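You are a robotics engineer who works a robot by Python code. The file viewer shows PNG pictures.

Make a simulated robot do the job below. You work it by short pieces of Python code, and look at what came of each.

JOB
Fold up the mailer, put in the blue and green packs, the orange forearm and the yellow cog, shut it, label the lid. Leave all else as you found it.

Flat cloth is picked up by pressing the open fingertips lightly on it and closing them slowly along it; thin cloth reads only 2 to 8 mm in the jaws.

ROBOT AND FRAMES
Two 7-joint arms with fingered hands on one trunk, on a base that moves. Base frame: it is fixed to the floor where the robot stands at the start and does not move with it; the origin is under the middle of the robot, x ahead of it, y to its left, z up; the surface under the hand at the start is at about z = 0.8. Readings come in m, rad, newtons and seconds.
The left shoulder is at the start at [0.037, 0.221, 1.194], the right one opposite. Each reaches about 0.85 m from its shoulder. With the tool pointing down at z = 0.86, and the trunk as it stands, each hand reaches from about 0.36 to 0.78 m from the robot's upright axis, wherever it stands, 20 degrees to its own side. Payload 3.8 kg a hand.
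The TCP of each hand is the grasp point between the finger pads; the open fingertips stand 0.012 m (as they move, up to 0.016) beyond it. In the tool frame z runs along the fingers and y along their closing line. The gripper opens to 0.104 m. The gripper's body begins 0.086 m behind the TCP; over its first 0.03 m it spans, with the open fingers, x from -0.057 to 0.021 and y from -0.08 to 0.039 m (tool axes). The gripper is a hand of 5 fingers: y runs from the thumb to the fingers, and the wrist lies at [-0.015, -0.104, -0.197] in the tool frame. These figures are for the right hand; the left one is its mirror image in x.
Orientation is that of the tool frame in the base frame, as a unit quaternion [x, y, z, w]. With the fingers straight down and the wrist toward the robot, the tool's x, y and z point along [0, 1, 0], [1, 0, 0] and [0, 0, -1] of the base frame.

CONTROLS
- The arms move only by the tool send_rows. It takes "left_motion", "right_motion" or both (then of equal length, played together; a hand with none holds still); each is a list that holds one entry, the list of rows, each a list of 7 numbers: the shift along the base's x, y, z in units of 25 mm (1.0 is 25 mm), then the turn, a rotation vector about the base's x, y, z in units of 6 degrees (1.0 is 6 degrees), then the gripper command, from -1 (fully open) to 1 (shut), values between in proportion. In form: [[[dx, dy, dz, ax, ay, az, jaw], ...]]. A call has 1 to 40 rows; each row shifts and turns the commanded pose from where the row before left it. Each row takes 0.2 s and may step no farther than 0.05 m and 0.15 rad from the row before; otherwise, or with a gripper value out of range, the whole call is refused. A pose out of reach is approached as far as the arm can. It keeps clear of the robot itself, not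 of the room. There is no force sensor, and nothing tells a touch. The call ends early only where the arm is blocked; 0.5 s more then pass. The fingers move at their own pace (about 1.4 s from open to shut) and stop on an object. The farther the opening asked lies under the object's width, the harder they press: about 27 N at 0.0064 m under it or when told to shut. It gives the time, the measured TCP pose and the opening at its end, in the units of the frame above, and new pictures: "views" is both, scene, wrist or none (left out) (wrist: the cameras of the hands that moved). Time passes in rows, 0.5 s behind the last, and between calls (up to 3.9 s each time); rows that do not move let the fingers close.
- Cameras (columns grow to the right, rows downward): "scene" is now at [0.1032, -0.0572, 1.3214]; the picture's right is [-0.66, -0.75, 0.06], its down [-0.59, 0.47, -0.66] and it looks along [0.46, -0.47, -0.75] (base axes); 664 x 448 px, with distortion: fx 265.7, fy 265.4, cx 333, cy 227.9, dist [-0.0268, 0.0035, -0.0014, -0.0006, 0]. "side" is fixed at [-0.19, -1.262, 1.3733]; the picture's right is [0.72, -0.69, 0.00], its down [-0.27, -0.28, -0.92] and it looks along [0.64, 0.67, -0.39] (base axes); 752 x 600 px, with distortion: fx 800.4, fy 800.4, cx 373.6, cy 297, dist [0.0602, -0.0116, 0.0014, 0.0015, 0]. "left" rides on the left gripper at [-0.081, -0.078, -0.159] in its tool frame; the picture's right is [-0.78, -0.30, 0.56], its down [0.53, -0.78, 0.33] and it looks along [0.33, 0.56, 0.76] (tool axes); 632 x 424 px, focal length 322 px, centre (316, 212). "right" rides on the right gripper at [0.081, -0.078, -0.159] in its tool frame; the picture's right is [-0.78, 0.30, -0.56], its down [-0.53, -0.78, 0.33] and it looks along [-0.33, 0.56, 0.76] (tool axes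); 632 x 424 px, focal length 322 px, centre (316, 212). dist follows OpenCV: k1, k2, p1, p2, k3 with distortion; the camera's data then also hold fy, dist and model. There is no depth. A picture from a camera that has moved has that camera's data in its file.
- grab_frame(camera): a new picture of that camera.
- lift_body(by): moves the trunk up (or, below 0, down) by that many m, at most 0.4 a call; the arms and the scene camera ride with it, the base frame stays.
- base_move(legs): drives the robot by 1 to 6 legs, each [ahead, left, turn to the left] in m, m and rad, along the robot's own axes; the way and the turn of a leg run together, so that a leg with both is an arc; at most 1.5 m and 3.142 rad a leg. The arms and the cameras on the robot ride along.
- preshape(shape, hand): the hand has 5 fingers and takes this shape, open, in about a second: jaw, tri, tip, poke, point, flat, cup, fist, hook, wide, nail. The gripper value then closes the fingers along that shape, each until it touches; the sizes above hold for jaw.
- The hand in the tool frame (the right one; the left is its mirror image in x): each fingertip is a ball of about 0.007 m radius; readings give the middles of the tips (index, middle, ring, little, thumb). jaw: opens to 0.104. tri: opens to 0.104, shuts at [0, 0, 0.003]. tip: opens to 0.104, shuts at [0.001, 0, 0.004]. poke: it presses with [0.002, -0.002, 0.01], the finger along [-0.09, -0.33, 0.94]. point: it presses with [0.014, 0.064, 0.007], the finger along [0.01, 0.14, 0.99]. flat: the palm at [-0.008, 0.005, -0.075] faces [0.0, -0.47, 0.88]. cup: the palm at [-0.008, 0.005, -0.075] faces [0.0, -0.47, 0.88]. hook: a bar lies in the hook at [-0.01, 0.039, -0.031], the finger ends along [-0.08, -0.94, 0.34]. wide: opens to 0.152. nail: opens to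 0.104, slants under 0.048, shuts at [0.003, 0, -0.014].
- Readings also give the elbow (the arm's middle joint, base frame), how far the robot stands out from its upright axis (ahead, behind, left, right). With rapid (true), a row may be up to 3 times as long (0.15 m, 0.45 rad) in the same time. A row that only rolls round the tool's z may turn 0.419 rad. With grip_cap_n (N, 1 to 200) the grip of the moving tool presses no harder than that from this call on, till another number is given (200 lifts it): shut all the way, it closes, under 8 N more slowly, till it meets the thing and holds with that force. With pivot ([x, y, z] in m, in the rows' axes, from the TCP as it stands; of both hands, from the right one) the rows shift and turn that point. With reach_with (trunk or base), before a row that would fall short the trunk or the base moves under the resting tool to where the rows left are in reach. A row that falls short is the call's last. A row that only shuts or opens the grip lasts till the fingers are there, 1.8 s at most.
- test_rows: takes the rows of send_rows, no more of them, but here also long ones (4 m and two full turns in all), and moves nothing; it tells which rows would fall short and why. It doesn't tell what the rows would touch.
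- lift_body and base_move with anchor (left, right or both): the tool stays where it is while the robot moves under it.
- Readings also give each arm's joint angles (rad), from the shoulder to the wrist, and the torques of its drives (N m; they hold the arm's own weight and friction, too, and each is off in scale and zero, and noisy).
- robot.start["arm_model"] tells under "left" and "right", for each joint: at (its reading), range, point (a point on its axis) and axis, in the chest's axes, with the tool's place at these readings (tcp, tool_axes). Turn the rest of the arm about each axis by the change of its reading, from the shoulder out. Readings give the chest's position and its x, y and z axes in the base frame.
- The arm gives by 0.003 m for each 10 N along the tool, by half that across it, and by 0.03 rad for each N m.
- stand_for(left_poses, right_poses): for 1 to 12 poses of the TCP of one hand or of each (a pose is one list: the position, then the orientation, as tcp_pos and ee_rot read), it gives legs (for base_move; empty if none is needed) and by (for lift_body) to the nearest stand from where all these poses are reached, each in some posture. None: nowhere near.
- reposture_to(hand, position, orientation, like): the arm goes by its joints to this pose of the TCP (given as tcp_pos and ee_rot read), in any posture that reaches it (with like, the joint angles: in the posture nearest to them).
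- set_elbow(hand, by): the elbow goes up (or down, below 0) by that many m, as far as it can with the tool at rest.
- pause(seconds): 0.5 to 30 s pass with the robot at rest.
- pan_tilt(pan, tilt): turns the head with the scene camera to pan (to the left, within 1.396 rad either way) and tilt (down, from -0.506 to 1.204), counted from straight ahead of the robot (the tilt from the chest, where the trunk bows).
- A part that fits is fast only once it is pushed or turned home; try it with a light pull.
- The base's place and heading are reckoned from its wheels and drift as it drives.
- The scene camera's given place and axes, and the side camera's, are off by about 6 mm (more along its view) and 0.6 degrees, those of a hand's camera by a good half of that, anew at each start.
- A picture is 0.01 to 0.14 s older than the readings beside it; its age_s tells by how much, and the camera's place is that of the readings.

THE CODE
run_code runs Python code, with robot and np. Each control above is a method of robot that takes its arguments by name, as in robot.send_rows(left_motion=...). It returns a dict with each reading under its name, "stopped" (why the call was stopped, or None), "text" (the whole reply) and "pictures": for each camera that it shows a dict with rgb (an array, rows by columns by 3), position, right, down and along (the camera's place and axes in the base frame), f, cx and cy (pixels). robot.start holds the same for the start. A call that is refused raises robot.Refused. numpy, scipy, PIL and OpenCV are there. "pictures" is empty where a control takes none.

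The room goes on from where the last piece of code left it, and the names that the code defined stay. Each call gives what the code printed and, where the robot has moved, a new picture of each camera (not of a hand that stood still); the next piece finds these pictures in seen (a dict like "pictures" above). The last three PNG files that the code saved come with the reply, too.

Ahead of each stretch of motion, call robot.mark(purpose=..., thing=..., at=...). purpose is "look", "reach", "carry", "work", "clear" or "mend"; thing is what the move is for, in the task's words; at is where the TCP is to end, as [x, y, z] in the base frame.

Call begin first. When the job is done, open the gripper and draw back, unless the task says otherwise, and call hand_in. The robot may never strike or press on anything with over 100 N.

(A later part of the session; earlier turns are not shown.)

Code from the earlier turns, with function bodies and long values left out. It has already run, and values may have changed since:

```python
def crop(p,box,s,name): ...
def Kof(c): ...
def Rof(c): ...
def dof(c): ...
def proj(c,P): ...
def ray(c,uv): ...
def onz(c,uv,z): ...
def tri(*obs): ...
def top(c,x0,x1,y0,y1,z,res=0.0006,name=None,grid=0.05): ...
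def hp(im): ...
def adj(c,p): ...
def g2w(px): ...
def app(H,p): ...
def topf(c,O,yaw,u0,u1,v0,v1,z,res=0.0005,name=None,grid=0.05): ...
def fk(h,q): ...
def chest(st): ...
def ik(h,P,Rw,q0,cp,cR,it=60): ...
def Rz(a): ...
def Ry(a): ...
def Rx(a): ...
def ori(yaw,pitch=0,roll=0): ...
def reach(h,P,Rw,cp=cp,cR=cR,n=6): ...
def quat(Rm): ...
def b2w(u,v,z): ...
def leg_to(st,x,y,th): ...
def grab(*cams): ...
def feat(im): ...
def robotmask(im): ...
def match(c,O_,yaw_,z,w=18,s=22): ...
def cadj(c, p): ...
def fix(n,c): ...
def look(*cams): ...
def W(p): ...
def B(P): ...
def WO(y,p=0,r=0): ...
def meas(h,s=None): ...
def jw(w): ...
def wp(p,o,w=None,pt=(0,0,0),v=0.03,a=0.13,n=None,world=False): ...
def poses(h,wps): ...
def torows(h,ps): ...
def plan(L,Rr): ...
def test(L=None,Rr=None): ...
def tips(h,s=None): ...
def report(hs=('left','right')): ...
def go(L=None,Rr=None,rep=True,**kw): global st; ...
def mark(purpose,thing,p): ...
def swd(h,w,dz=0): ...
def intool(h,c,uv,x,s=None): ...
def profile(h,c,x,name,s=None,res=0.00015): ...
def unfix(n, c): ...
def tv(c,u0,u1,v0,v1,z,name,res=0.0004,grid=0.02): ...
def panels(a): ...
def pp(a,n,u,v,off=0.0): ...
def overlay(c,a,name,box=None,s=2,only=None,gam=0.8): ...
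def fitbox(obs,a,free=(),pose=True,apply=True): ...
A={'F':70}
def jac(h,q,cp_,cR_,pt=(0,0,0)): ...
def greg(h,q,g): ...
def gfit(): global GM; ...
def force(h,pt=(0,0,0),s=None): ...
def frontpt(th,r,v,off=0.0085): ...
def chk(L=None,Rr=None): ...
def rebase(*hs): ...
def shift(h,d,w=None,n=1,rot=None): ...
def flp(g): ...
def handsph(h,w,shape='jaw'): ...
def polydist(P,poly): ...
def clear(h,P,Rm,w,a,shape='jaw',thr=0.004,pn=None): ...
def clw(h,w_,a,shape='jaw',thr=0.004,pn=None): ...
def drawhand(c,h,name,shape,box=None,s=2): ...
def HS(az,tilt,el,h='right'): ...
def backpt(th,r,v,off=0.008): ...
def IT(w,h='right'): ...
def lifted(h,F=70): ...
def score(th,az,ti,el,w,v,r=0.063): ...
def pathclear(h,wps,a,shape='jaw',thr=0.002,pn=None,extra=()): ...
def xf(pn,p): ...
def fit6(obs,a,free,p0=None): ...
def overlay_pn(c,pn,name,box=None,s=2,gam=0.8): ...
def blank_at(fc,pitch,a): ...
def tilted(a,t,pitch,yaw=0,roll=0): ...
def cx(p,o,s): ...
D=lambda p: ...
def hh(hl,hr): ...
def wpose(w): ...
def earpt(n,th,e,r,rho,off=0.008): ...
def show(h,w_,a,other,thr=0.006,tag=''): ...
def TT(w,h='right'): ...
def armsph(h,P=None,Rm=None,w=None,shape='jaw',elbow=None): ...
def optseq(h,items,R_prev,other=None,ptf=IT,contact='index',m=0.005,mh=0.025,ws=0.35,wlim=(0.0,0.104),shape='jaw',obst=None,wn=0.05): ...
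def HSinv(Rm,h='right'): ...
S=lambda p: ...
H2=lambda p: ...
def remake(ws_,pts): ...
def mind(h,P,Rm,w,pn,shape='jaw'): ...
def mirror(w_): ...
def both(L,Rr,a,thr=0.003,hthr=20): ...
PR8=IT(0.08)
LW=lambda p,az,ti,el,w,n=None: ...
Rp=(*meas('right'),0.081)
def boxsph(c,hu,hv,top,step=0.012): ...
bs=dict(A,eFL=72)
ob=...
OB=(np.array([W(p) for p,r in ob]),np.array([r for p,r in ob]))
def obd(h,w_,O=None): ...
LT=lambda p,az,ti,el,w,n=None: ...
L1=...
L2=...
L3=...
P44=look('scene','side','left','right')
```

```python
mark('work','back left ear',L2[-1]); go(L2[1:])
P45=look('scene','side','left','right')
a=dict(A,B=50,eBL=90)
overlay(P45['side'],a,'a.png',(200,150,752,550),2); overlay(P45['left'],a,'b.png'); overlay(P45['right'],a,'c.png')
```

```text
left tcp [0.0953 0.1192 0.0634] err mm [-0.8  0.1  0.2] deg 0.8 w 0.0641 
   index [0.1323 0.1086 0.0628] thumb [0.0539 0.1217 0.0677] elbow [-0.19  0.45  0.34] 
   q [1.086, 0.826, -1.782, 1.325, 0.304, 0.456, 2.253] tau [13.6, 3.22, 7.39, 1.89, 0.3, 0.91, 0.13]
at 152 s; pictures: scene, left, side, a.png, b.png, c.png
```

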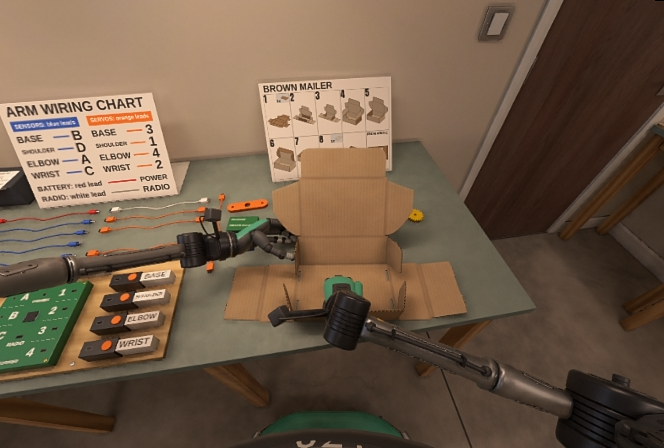

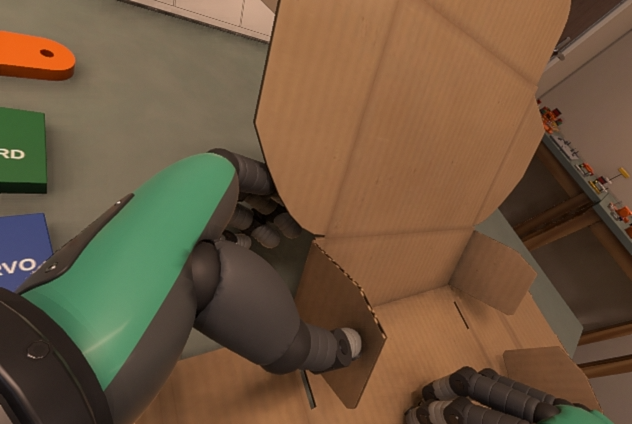

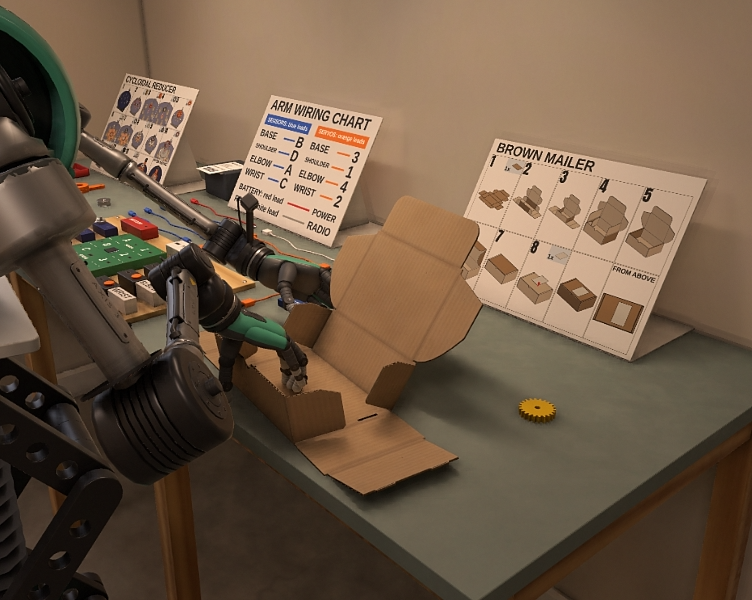

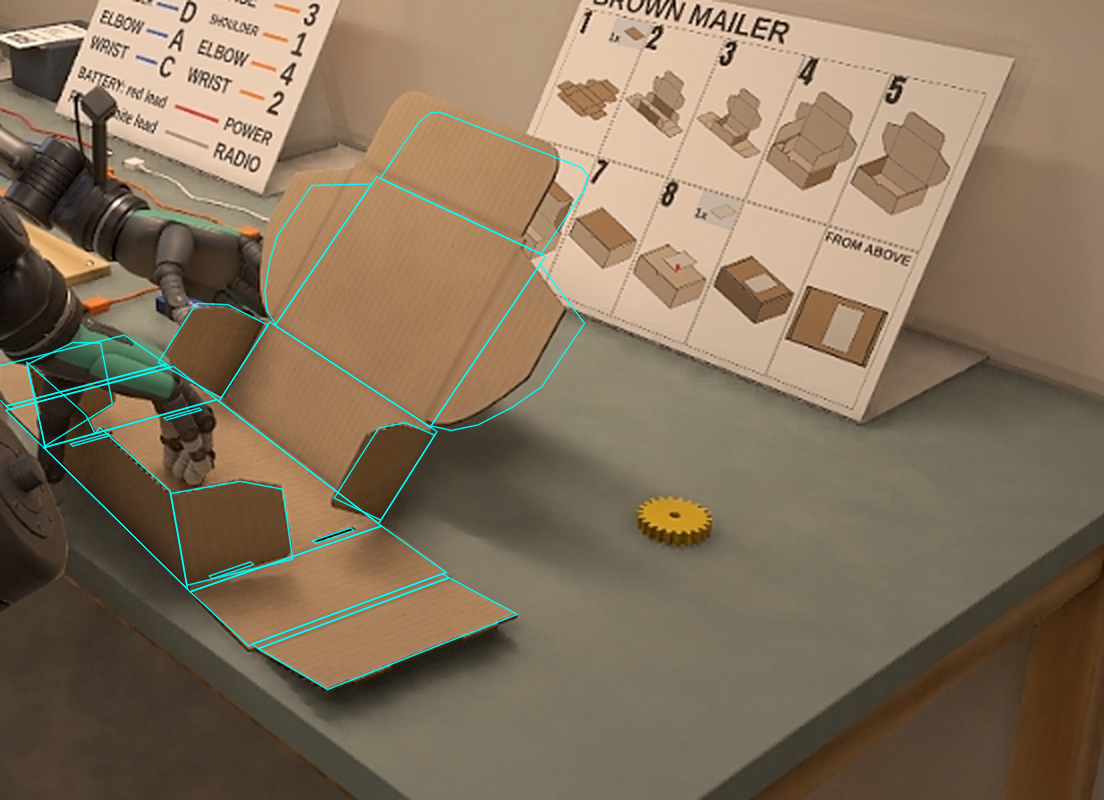

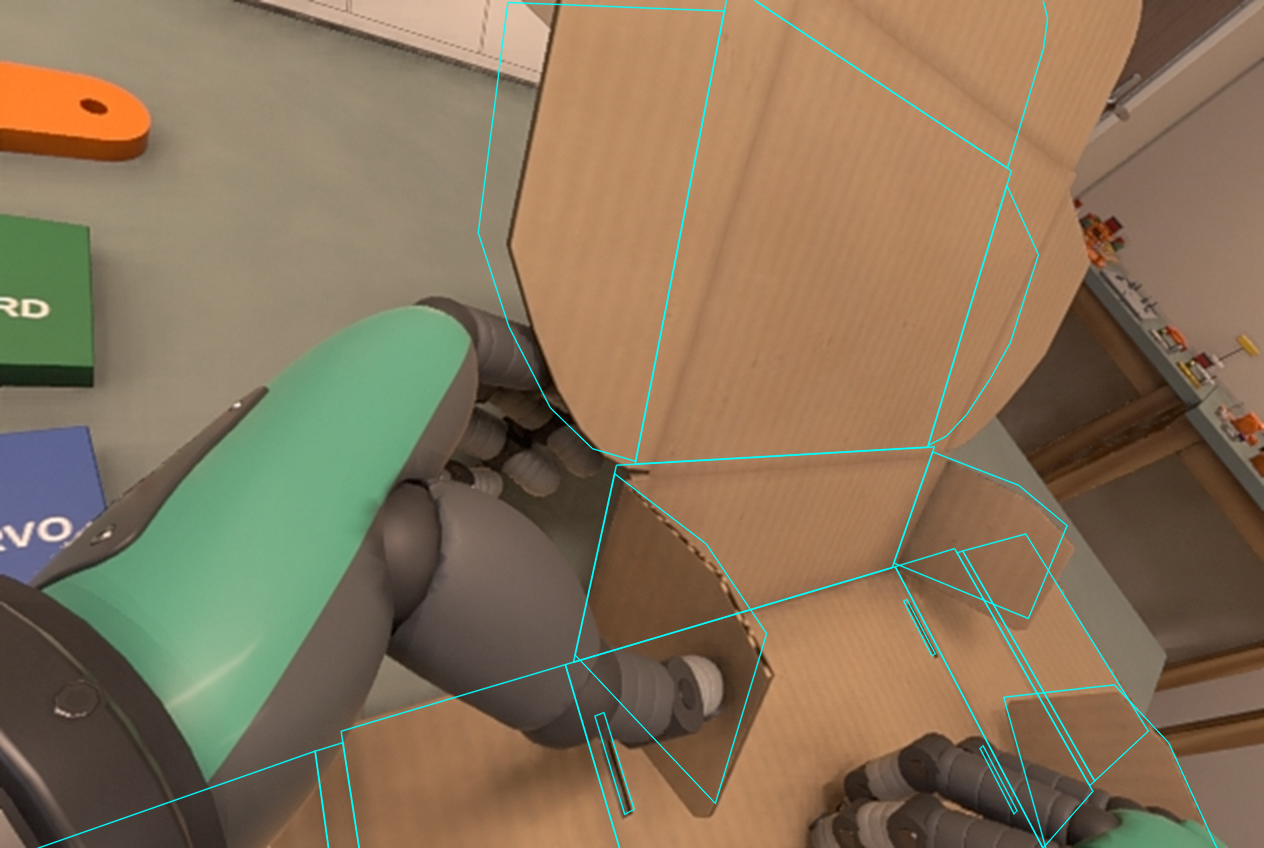

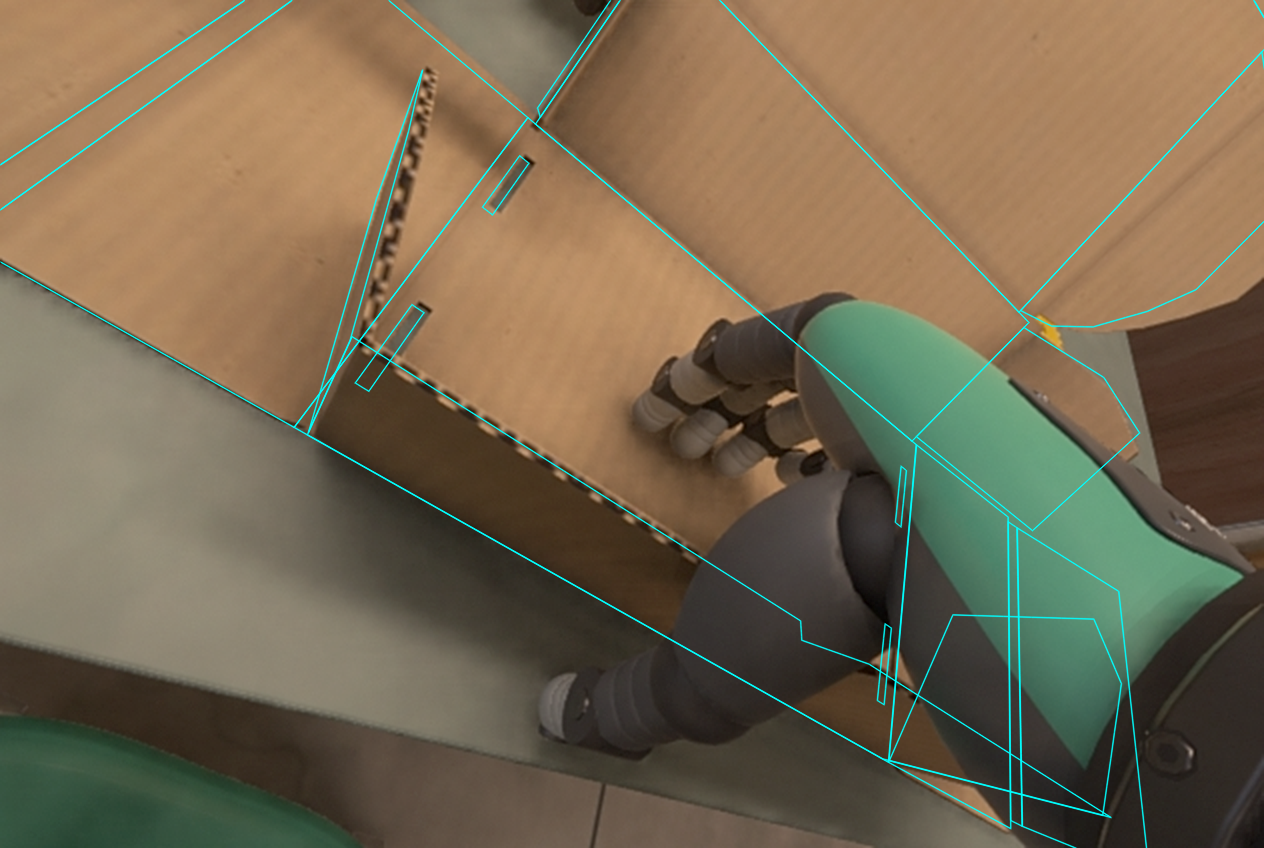

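```python
last=L3[-1]; Pt=last['P']-last['R']@last['pt']
fin=wp(B(Pt)+[0.0015,0,0],last['R'],0.0,n=1); fin['j']=1.0
dn=wp(B(Pt)+[0.0015,0,-0.004],last['R'],0.0,n=1); dn['j']=1.0
mark('work','back left ear and back wall',dn)
go(L3+[fin,2,dn],grip_cap_n=200); print(force('left')); print(tips('left'))
P46=look('scene','side','left','right')
a=dict(A,B=88,eBL=175)
overlay(P46['side'],a,'a.png',(200,150,752,550),2); overlay(P46['left'],a,'b.png'); overlay(P46['right'],a,'c.png')
```

```text
left tcp [0.0756 0.0659 0.0461] err mm [-0.2 -0.2  0.4] deg 0.5 w 0.0201 
   index [0.0904 0.0588 0.0539] thumb [0.0681 0.0659 0.0455] elbow [-0.23  0.42  0.26] 
   q [0.686, 0.674, -1.379, 1.22, 0.405, 0.586, 1.751] tau [11.18, 4.05, 4.93, 3.65, -0.01, 0.88, 0.12]
(array([ 1.7, -1.1,  1.9]), array([ 0.92,  0.42, -0.43,  0.3 , -0.09, -0.06,  0.05]))
[[0.0904 0.0588 0.0539]
 [0.0899 0.0654 0.0377]
 [0.0958 0.0702 0.0223]
 [0.1024 0.0856 0.0117]
 [0.0681 0.0659 0.0455]]
at 154 s; pictures: scene, left, side, a.png, b.png, c.png
```

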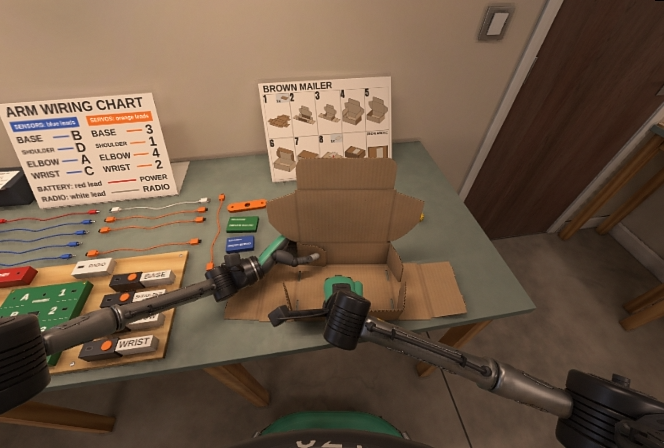

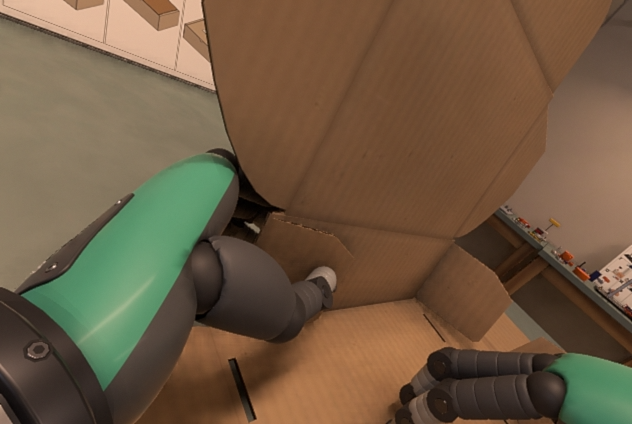

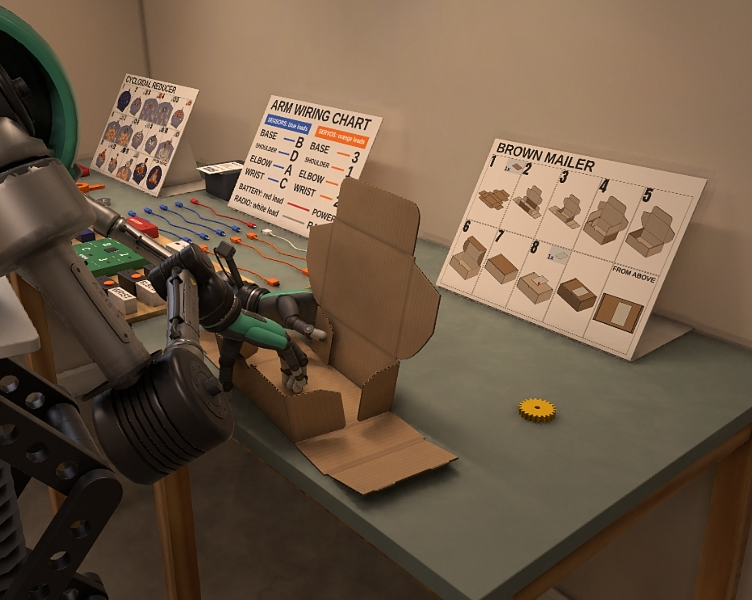

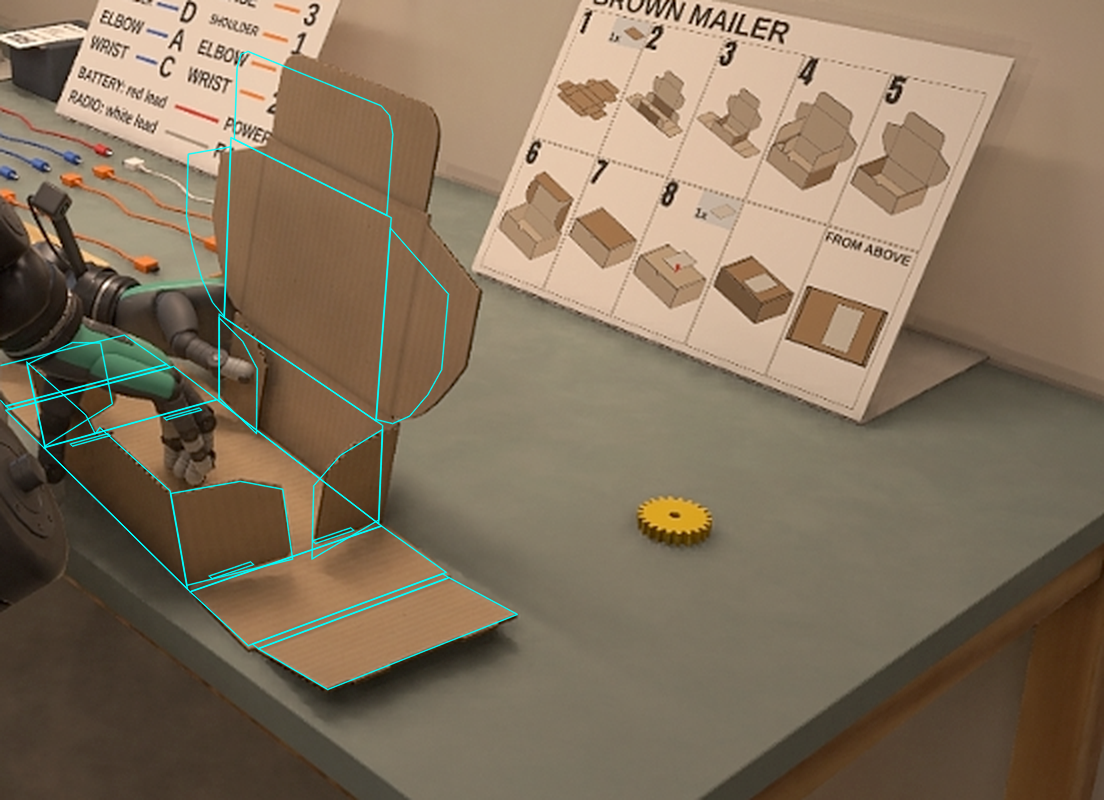

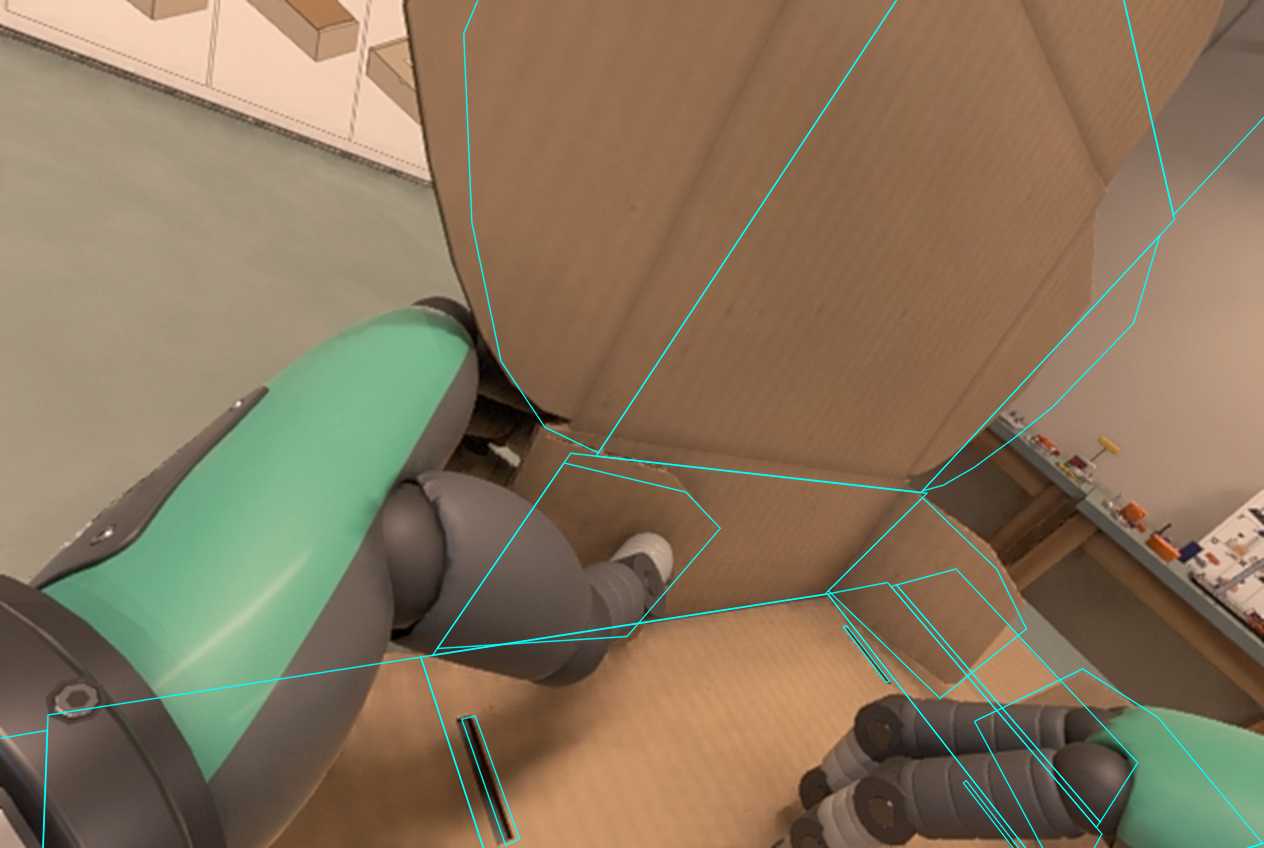

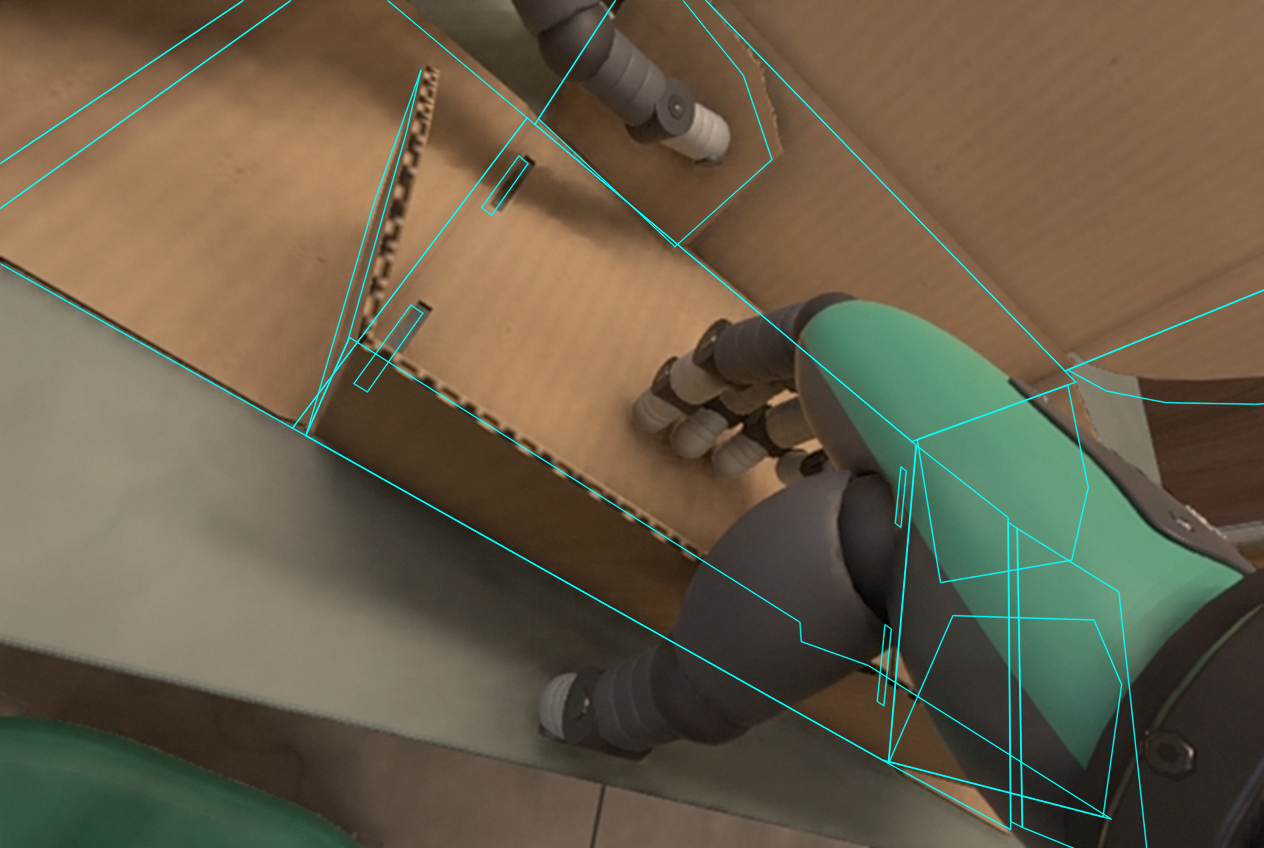

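```python
st=robot.pause(seconds=0.5); report(); print(tips('left')); print(force('left')); print(np.array(st['left_fingertips']))
print(st['text'][:1500])
```

```text
left tcp [0.0756 0.0663 0.0462] err mm [-0.3  0.3  0.5] deg 0.5 w 0.0167 
   index [0.0903 0.0593 0.054 ] thumb [0.0683 0.0659 0.0456] elbow [-0.23  0.42  0.26] 
   q [0.688, 0.675, -1.381, 1.22, 0.405, 0.586, 1.751] tau [10.03, 3.79, 4.94, 3.42, -0.01, 0.85, 0.03]
right tcp [-0.0589  0.0259  0.0139] err mm [3.7 1.9 9.6] deg 2.5 w 0.0794 
   index [-0.0124  0.0319  0.0082] thumb [-0.107   0.0263  0.0123] elbow [-0.29 -0.29  0.2 ] 
   q [0.412, 0.464, -1.182, 1.983, -0.061, -1.454, 1.21] tau [1.72, 3.43, 0.31, -2.44, 1.87, -0.16, 0.03]
[[0.0903 0.0593 0.054 ]
 [0.0883 0.065  0.0367]
 [0.0915 0.0722 0.0223]
 [0.0987 0.0866 0.0097]
 [0.0683 0.0659 0.0456]]
(array([ 2.1, -1.1,  2.5]), array([ 0.17,  0.14, -0.08,  0.15, -0.  , -0.01, -0.02]))
[[-0.0063  0.0165  0.0041]
 [ 0.0112  0.011   0.0029]
 [ 0.0272  0.0109 -0.0007]
 [ 0.0439  0.0144 -0.0119]
 [-0.0009 -0.0072  0.001 ]]
time: 155.0
left_tcp_pos: [0.5222, -0.4162, 0.8476]
left_ee_rot: [0.662, 0.43, -0.448, 0.42]
left_grip_width: 0.0167
left_shape: jaw
left_fingertips: [[-0.0063, 0.0165, 0.0041], [0.0112, 0.011, 0.0029], [0.0272, 0.0109, -0.0007], [0.0439, 0.0144, -0.0119], [-0.0009, -0.0072, 0.001]]
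left_joint angles: [0.688, 0.675, -1.381, 1.22, 0.405, 0.586, 1.751]
left_joint torques: [10.03, 3.79, 4.94, 3.42, -0.01, 0.85, 0.03]
left_elbow: [0.2866, -0.0144, 1.0639]
right_tcp_pos: [0.3826, -0.4315, 0.8153]
right_ee_rot: [0.769, 0.639, -0.01, -0.009]
right_grip_width: 0.0794
right_shape: jaw
right_fingertips: [[0.0061, 0.0467, 0.0044], [-0.0114, 0.0472, 0.0031], [-0.0282, 0.0473, 0.0006], [-0.0433, 0.048, -0.0143], [0.0003, -0.048, 0.0029]]
right_joint angles: [0.412, 0.464, -1.182, 1.983, -0.061, -1.454, 1.21]
right_joint torques: [1.72, 3.43, 0.31, -2.44, 1.87, -0.16, 0.03]
right_elbow: [0.1001, -0.6996, 1.0037]
trunk travel left (down, up): [-0.329, 0.127]
robot x, y, heading: [0.0373, -0.3527, -0.206]
stands out: [0.543, 0.371, 0.452, 0.391]
chest position: [0.0183, -0.349, 1.2584]
chest axes: [[0.9779, -0.2051, -0.0413], [0.2053, 0.9787, 0.0002], [0.0403, -0.0087, 0.9991]]
head pan, tilt: [0.0, 0.799]
at 155 s; pictures: scene, left, side
```

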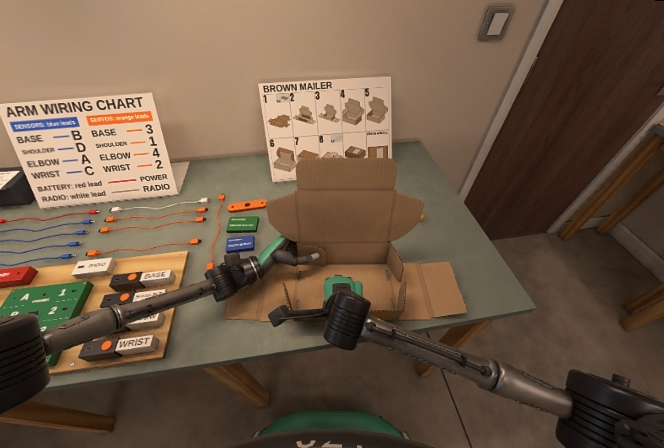

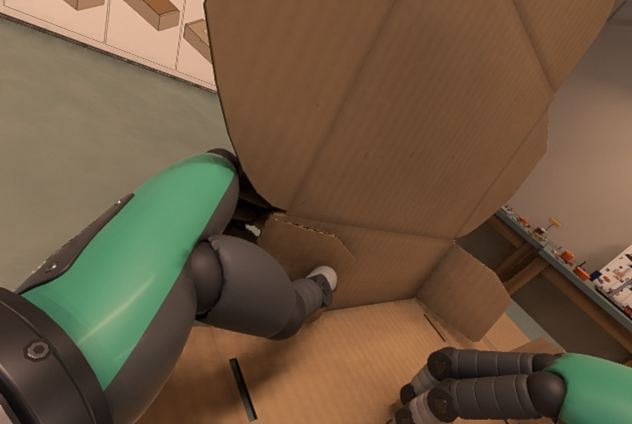

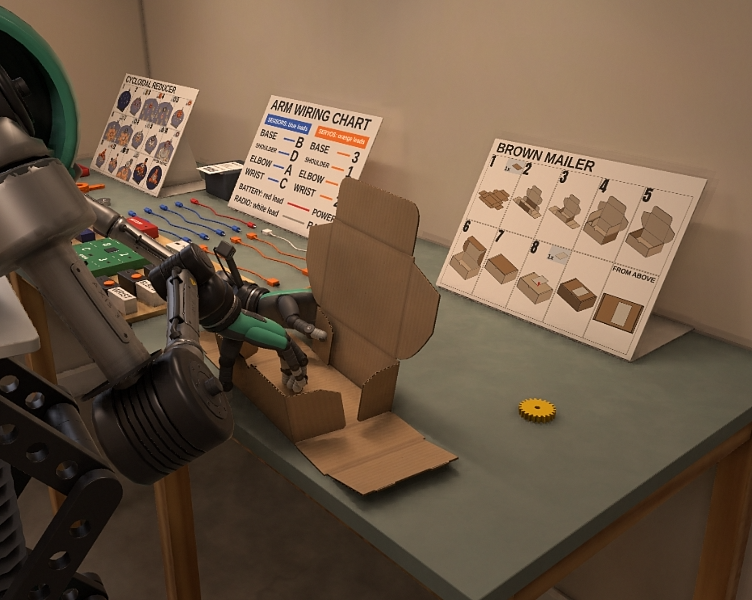

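```python
st=robot.pause(seconds=2.0); report(('left',)); print(tips('left')); print(force('left')); print(np.array(st['left_fingertips']))
```

```text
left tcp [0.0764 0.067  0.0464] err mm [0.5 1.  0.7] deg 0.4 w 0.0088 
   index [0.0888 0.0595 0.0564] thumb [0.0691 0.0669 0.0469] elbow [-0.23  0.42  0.26] 
   q [0.686, 0.677, -1.381, 1.222, 0.407, 0.585, 1.752] tau [11.92, 2.46, 5.23, 4.01, 0.0, 0.83, -0.05]
[[0.0888 0.0595 0.0564]
 [0.0867 0.066  0.0365]
 [0.0905 0.0726 0.0221]
 [0.0952 0.0876 0.0101]
 [0.0691 0.0669 0.0469]]
(array([-0.2,  2. ,  2.5]), array([ 1.12,  0.35, -0.36,  0.12, -0.12,  0.01, -0.11]))
[[-0.0089  0.0147  0.0041]
 [ 0.0112  0.0086  0.0028]
 [ 0.0271  0.0092 -0.0003]
 [ 0.0429  0.0103 -0.0121]
 [-0.0019 -0.007   0.0004]]
at 157 s; pictures: scene, left, side
```

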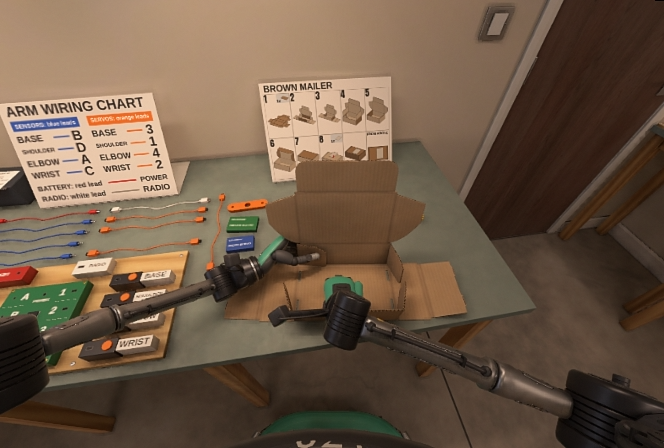

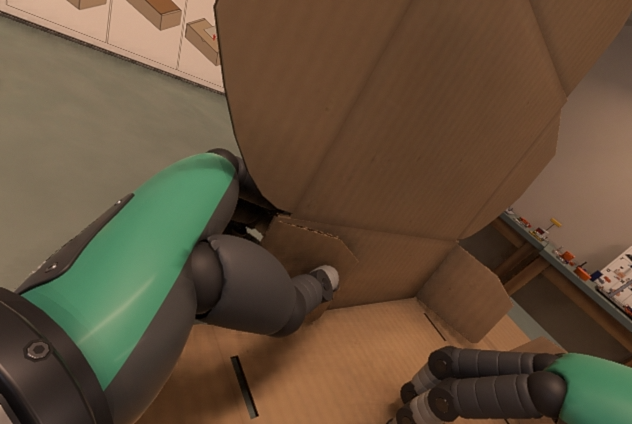

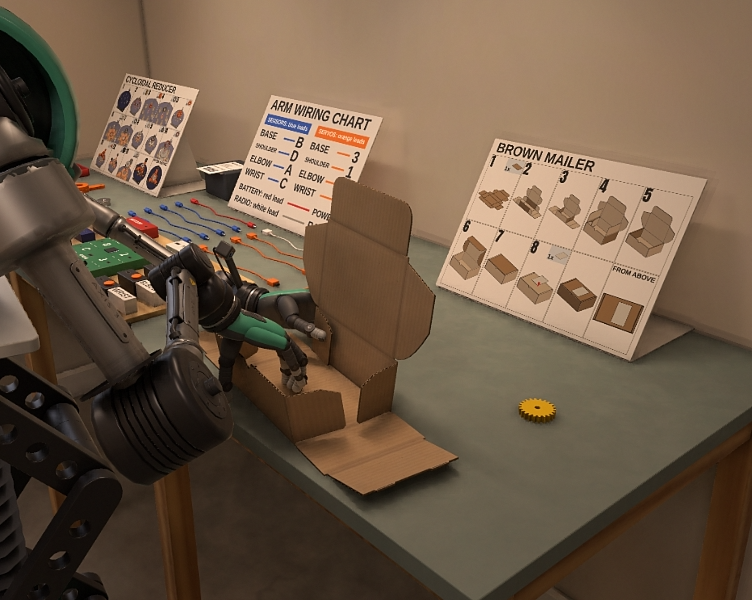

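```python
st=robot.pause(seconds=1.5); print(st['left_grip_width'],np.array(st['left_fingertips']))
w_=shift('left',(-0.002,0,-0.005),n=2); mark('work','mailer (hold it down by the back wall)',w_); go([w_]); print(force('left')); print(tips('left'))
```

```text
0.0099 [[-0.0058  0.0149  0.004 ]
 [ 0.0116  0.0095  0.0016]
 [ 0.0271  0.0092 -0.0003]
 [ 0.0429  0.0103 -0.0121]
 [-0.0004 -0.0069  0.001 ]]
left tcp [0.0758 0.0677 0.045 ] err mm [1.9 1.7 4.3] deg 0.6 w 0.01 
   index [0.0885 0.0606 0.0524] thumb [0.07   0.0666 0.0451] elbow [-0.23  0.41  0.26] 
   q [0.684, 0.67, -1.379, 1.206, 0.405, 0.6, 1.751] tau [6.09, 3.4, 2.12, 1.64, -0.73, -0.47, -0.27]
(array([2.3, 0.8, 9.9]), array([-0.24, -0.17,  0.17, -0.17,  0.01,  0.03, -0.03]))
[[0.0885 0.0606 0.0524]
 [0.0866 0.067  0.0371]
 [0.0901 0.0732 0.0208]
 [0.0949 0.0881 0.0087]
 [0.07   0.0666 0.0451]]
at 159 s; pictures: scene, side
```

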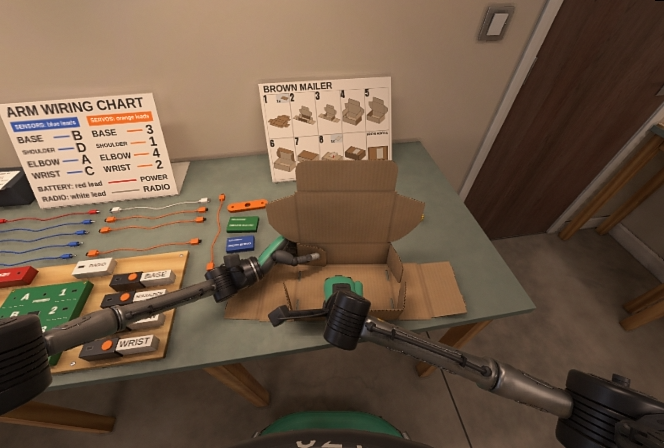

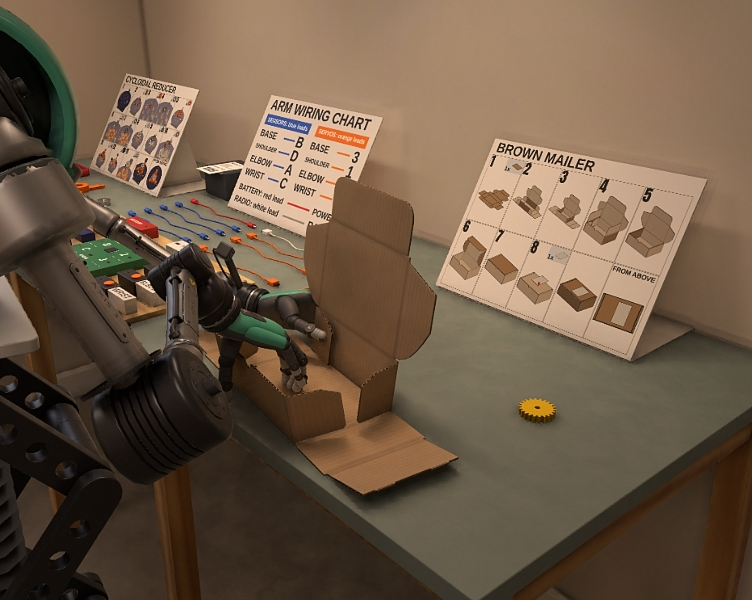

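```python
def sidept(s,phi,psi,panel,d,u,off=0.0085):
    n='L' if s>0 else 'R'; T=panels({'o'+n:phi,'i'+n:psi})['T'+panel+n]
    return (T@np.array([u,s*((0.1165 if panel=='o' else 0.198)+d),0.001-off,1]))[:3]
P47=look('scene','side','left','right')
A.update(B=83,eBL=176,eBR=75,eFR=73,eFL=74,F=83,oR=2,iR=9)
sd=P47['side']
overlay(sd,A,'a.png',(280,330,520,520),5)
RT=lambda p,yaw,pitch,w,n=None: wp(p,(yaw,pitch),w,pt=TT(w),n=n)
Ra=[wp((-0.016,0.028,0.03),(0,-4),0.08,pt=PR8,n=1),wp((-0.012,0.0,0.102),(4,-1),0.08,pt=PR8,n=3),RT((-0.065,-0.16,0.118),32,12,0.06,5),RT((-0.03,-0.29,0.07),60,36,0.04,5),RT((-0.012,-0.296,0.018),68,46,0.035,2),RT((-0.008,-0.284,0.0105),70,48,0.035,1)]
Rb=[RT((-0.006,-0.264,0.0105),70,48,0.035,2)]
seq=[(14,10,0.066,71,50),(27,16,0.062,73,52),(39,30,0.059,76,54),(46,52,0.058,80,54),(49,80,0.058,85,52)]
Rb+=[RT(sidept(-1,ph,ps,'i',d,-0.006),y,p,0.032) for ph,ps,d,y,p in seq]
Lp=(*meas('left'),0.01)
both(None,Ra,dict(A,F=76),thr=0.005)
for w_ in Ra: print(swd('right',w_),end=' ')
print()
for w_,(ph,ps) in zip(Rb,[(2,9)]+[s_[:2] for s_ in seq]): show('right',w_,dict(A,F=75,oR=ph,iR=ps),Lp,tag=(ph,ps))
chk(None,Ra+Rb)
```

```text
0  L {} R {'F:thumb': 4}
16  L {} R {'table:thumb_tip': 3}
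0.376 0.321 0.299 0.48 0.57 0.581 
(2, 9) [-0.006 -0.264  0.01 ] 0.572 (288, 'thumb_tip', 'index_tip') {'table:thumb_tip': 3, 'iR:thumb': -4, 'iR:thumb_tip': -6}
(14, 10) [-0.006 -0.259  0.04 ] 0.559 (289, 'thumb_tip', 'index_tip') {'iR:thumb': 0, 'iR:thumb_tip': -2}
(27, 16) [-0.006 -0.24   0.075] 0.539 (277, 'index_tip', 'middle_tip') {'iR:thumb': 3, 'iR:thumb_tip': 0}
(39, 30) [-0.006 -0.208  0.106] 0.519 (256, 'index_tip', 'middle_tip') {'iR:thumb_tip': 0}
(46, 52) [-0.006 -0.171  0.12 ] 0.507 (229, 'index_tip', 'middle_tip') {'iR:thumb_tip': 0}
(49, 80) [-0.006 -0.136  0.115] 0.506 (195, 'index_tip', 'ring_tip') {'iR:thumb_tip': 0}
28 rows: ok
at 159 s; pictures: scene, side, a.png
```

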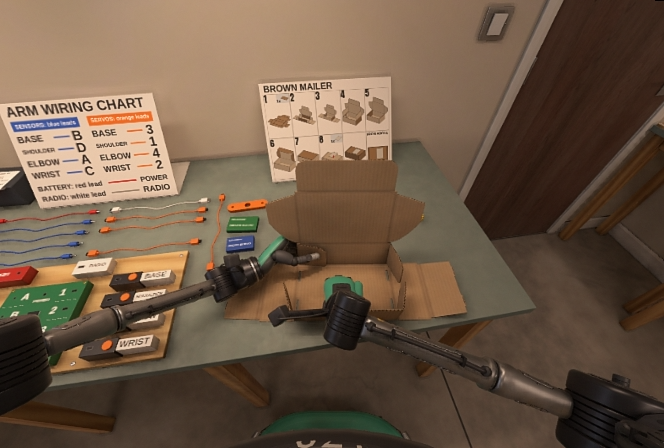

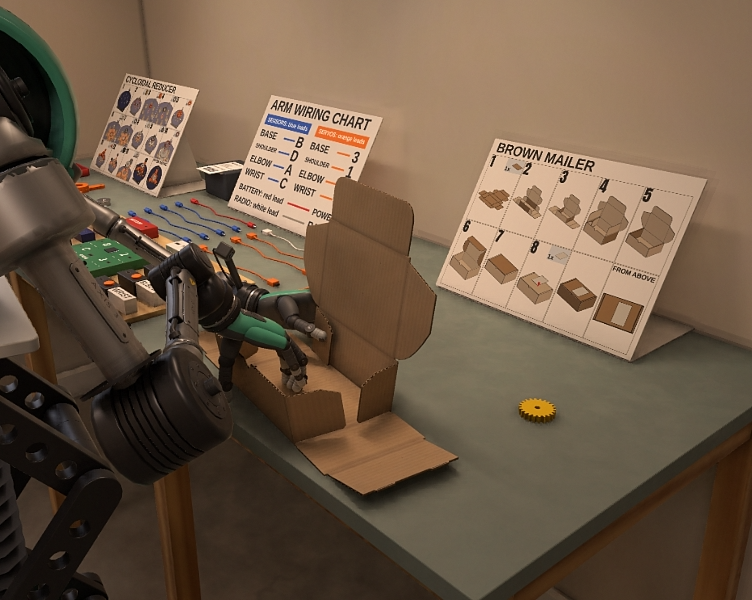

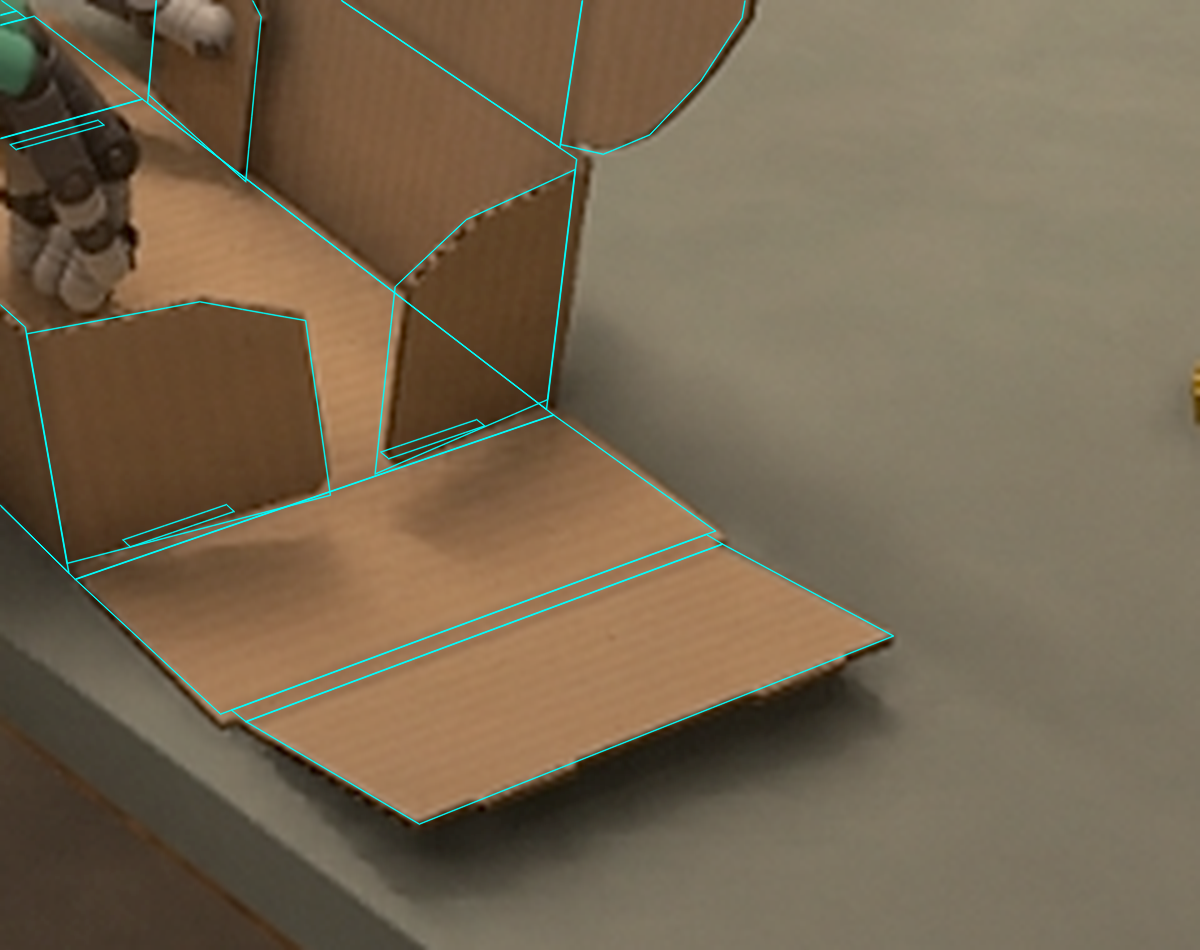

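```python
Ra2=Ra[:4]+[RT((-0.01,-0.292,0.015),69,47,0.035,3)]
mark('reach','right side wall',Ra2[-1]); go(None,Ra2,grip_cap_n=200); report(('left',)); print(force('left'))
P48=look('scene','side','left','right')
A.update(F=76)
overlay(P48['scene'],A,'a.png',(170,120,520,400),3); overlay(P48['left'],A,'b.png'); overlay(P48['right'],A,'c.png')
```

```text
right tcp [-0.0019 -0.2781  0.0347] err mm [ 2.5 -0.5 -0.8] deg 0.3 w 0.0359 
   index [-0.0005 -0.2569  0.0503] thumb [-0.0078 -0.2923  0.015 ] elbow [-0.34 -0.36  0.23] 
   q [0.168, 0.644, -0.012, 0.988, 2.161, -1.538, -1.922] tau [8.68, 10.61, 3.15, 2.86, 1.35, -0.56, 0.07]
left tcp [0.0782 0.0675 0.0453] err mm [4.3 1.5 4.6] deg 0.5 w 0.0101 
   index [0.092  0.0615 0.0524] thumb [0.0723 0.0664 0.0454] elbow [-0.23  0.42  0.26] 
   q [0.682, 0.674, -1.377, 1.215, 0.407, 0.597, 1.749] tau [5.61, 3.57, 0.73, 1.08, -0.88, -1.06, -0.36]
(array([ 1.5,  1.7, 12.7]), array([ 0.33, -0.01, -0.37, -0.08,  0.05,  0.02, -0.02]))
at 165 s; pictures: scene, right, side, a.png, b.png, c.png
```

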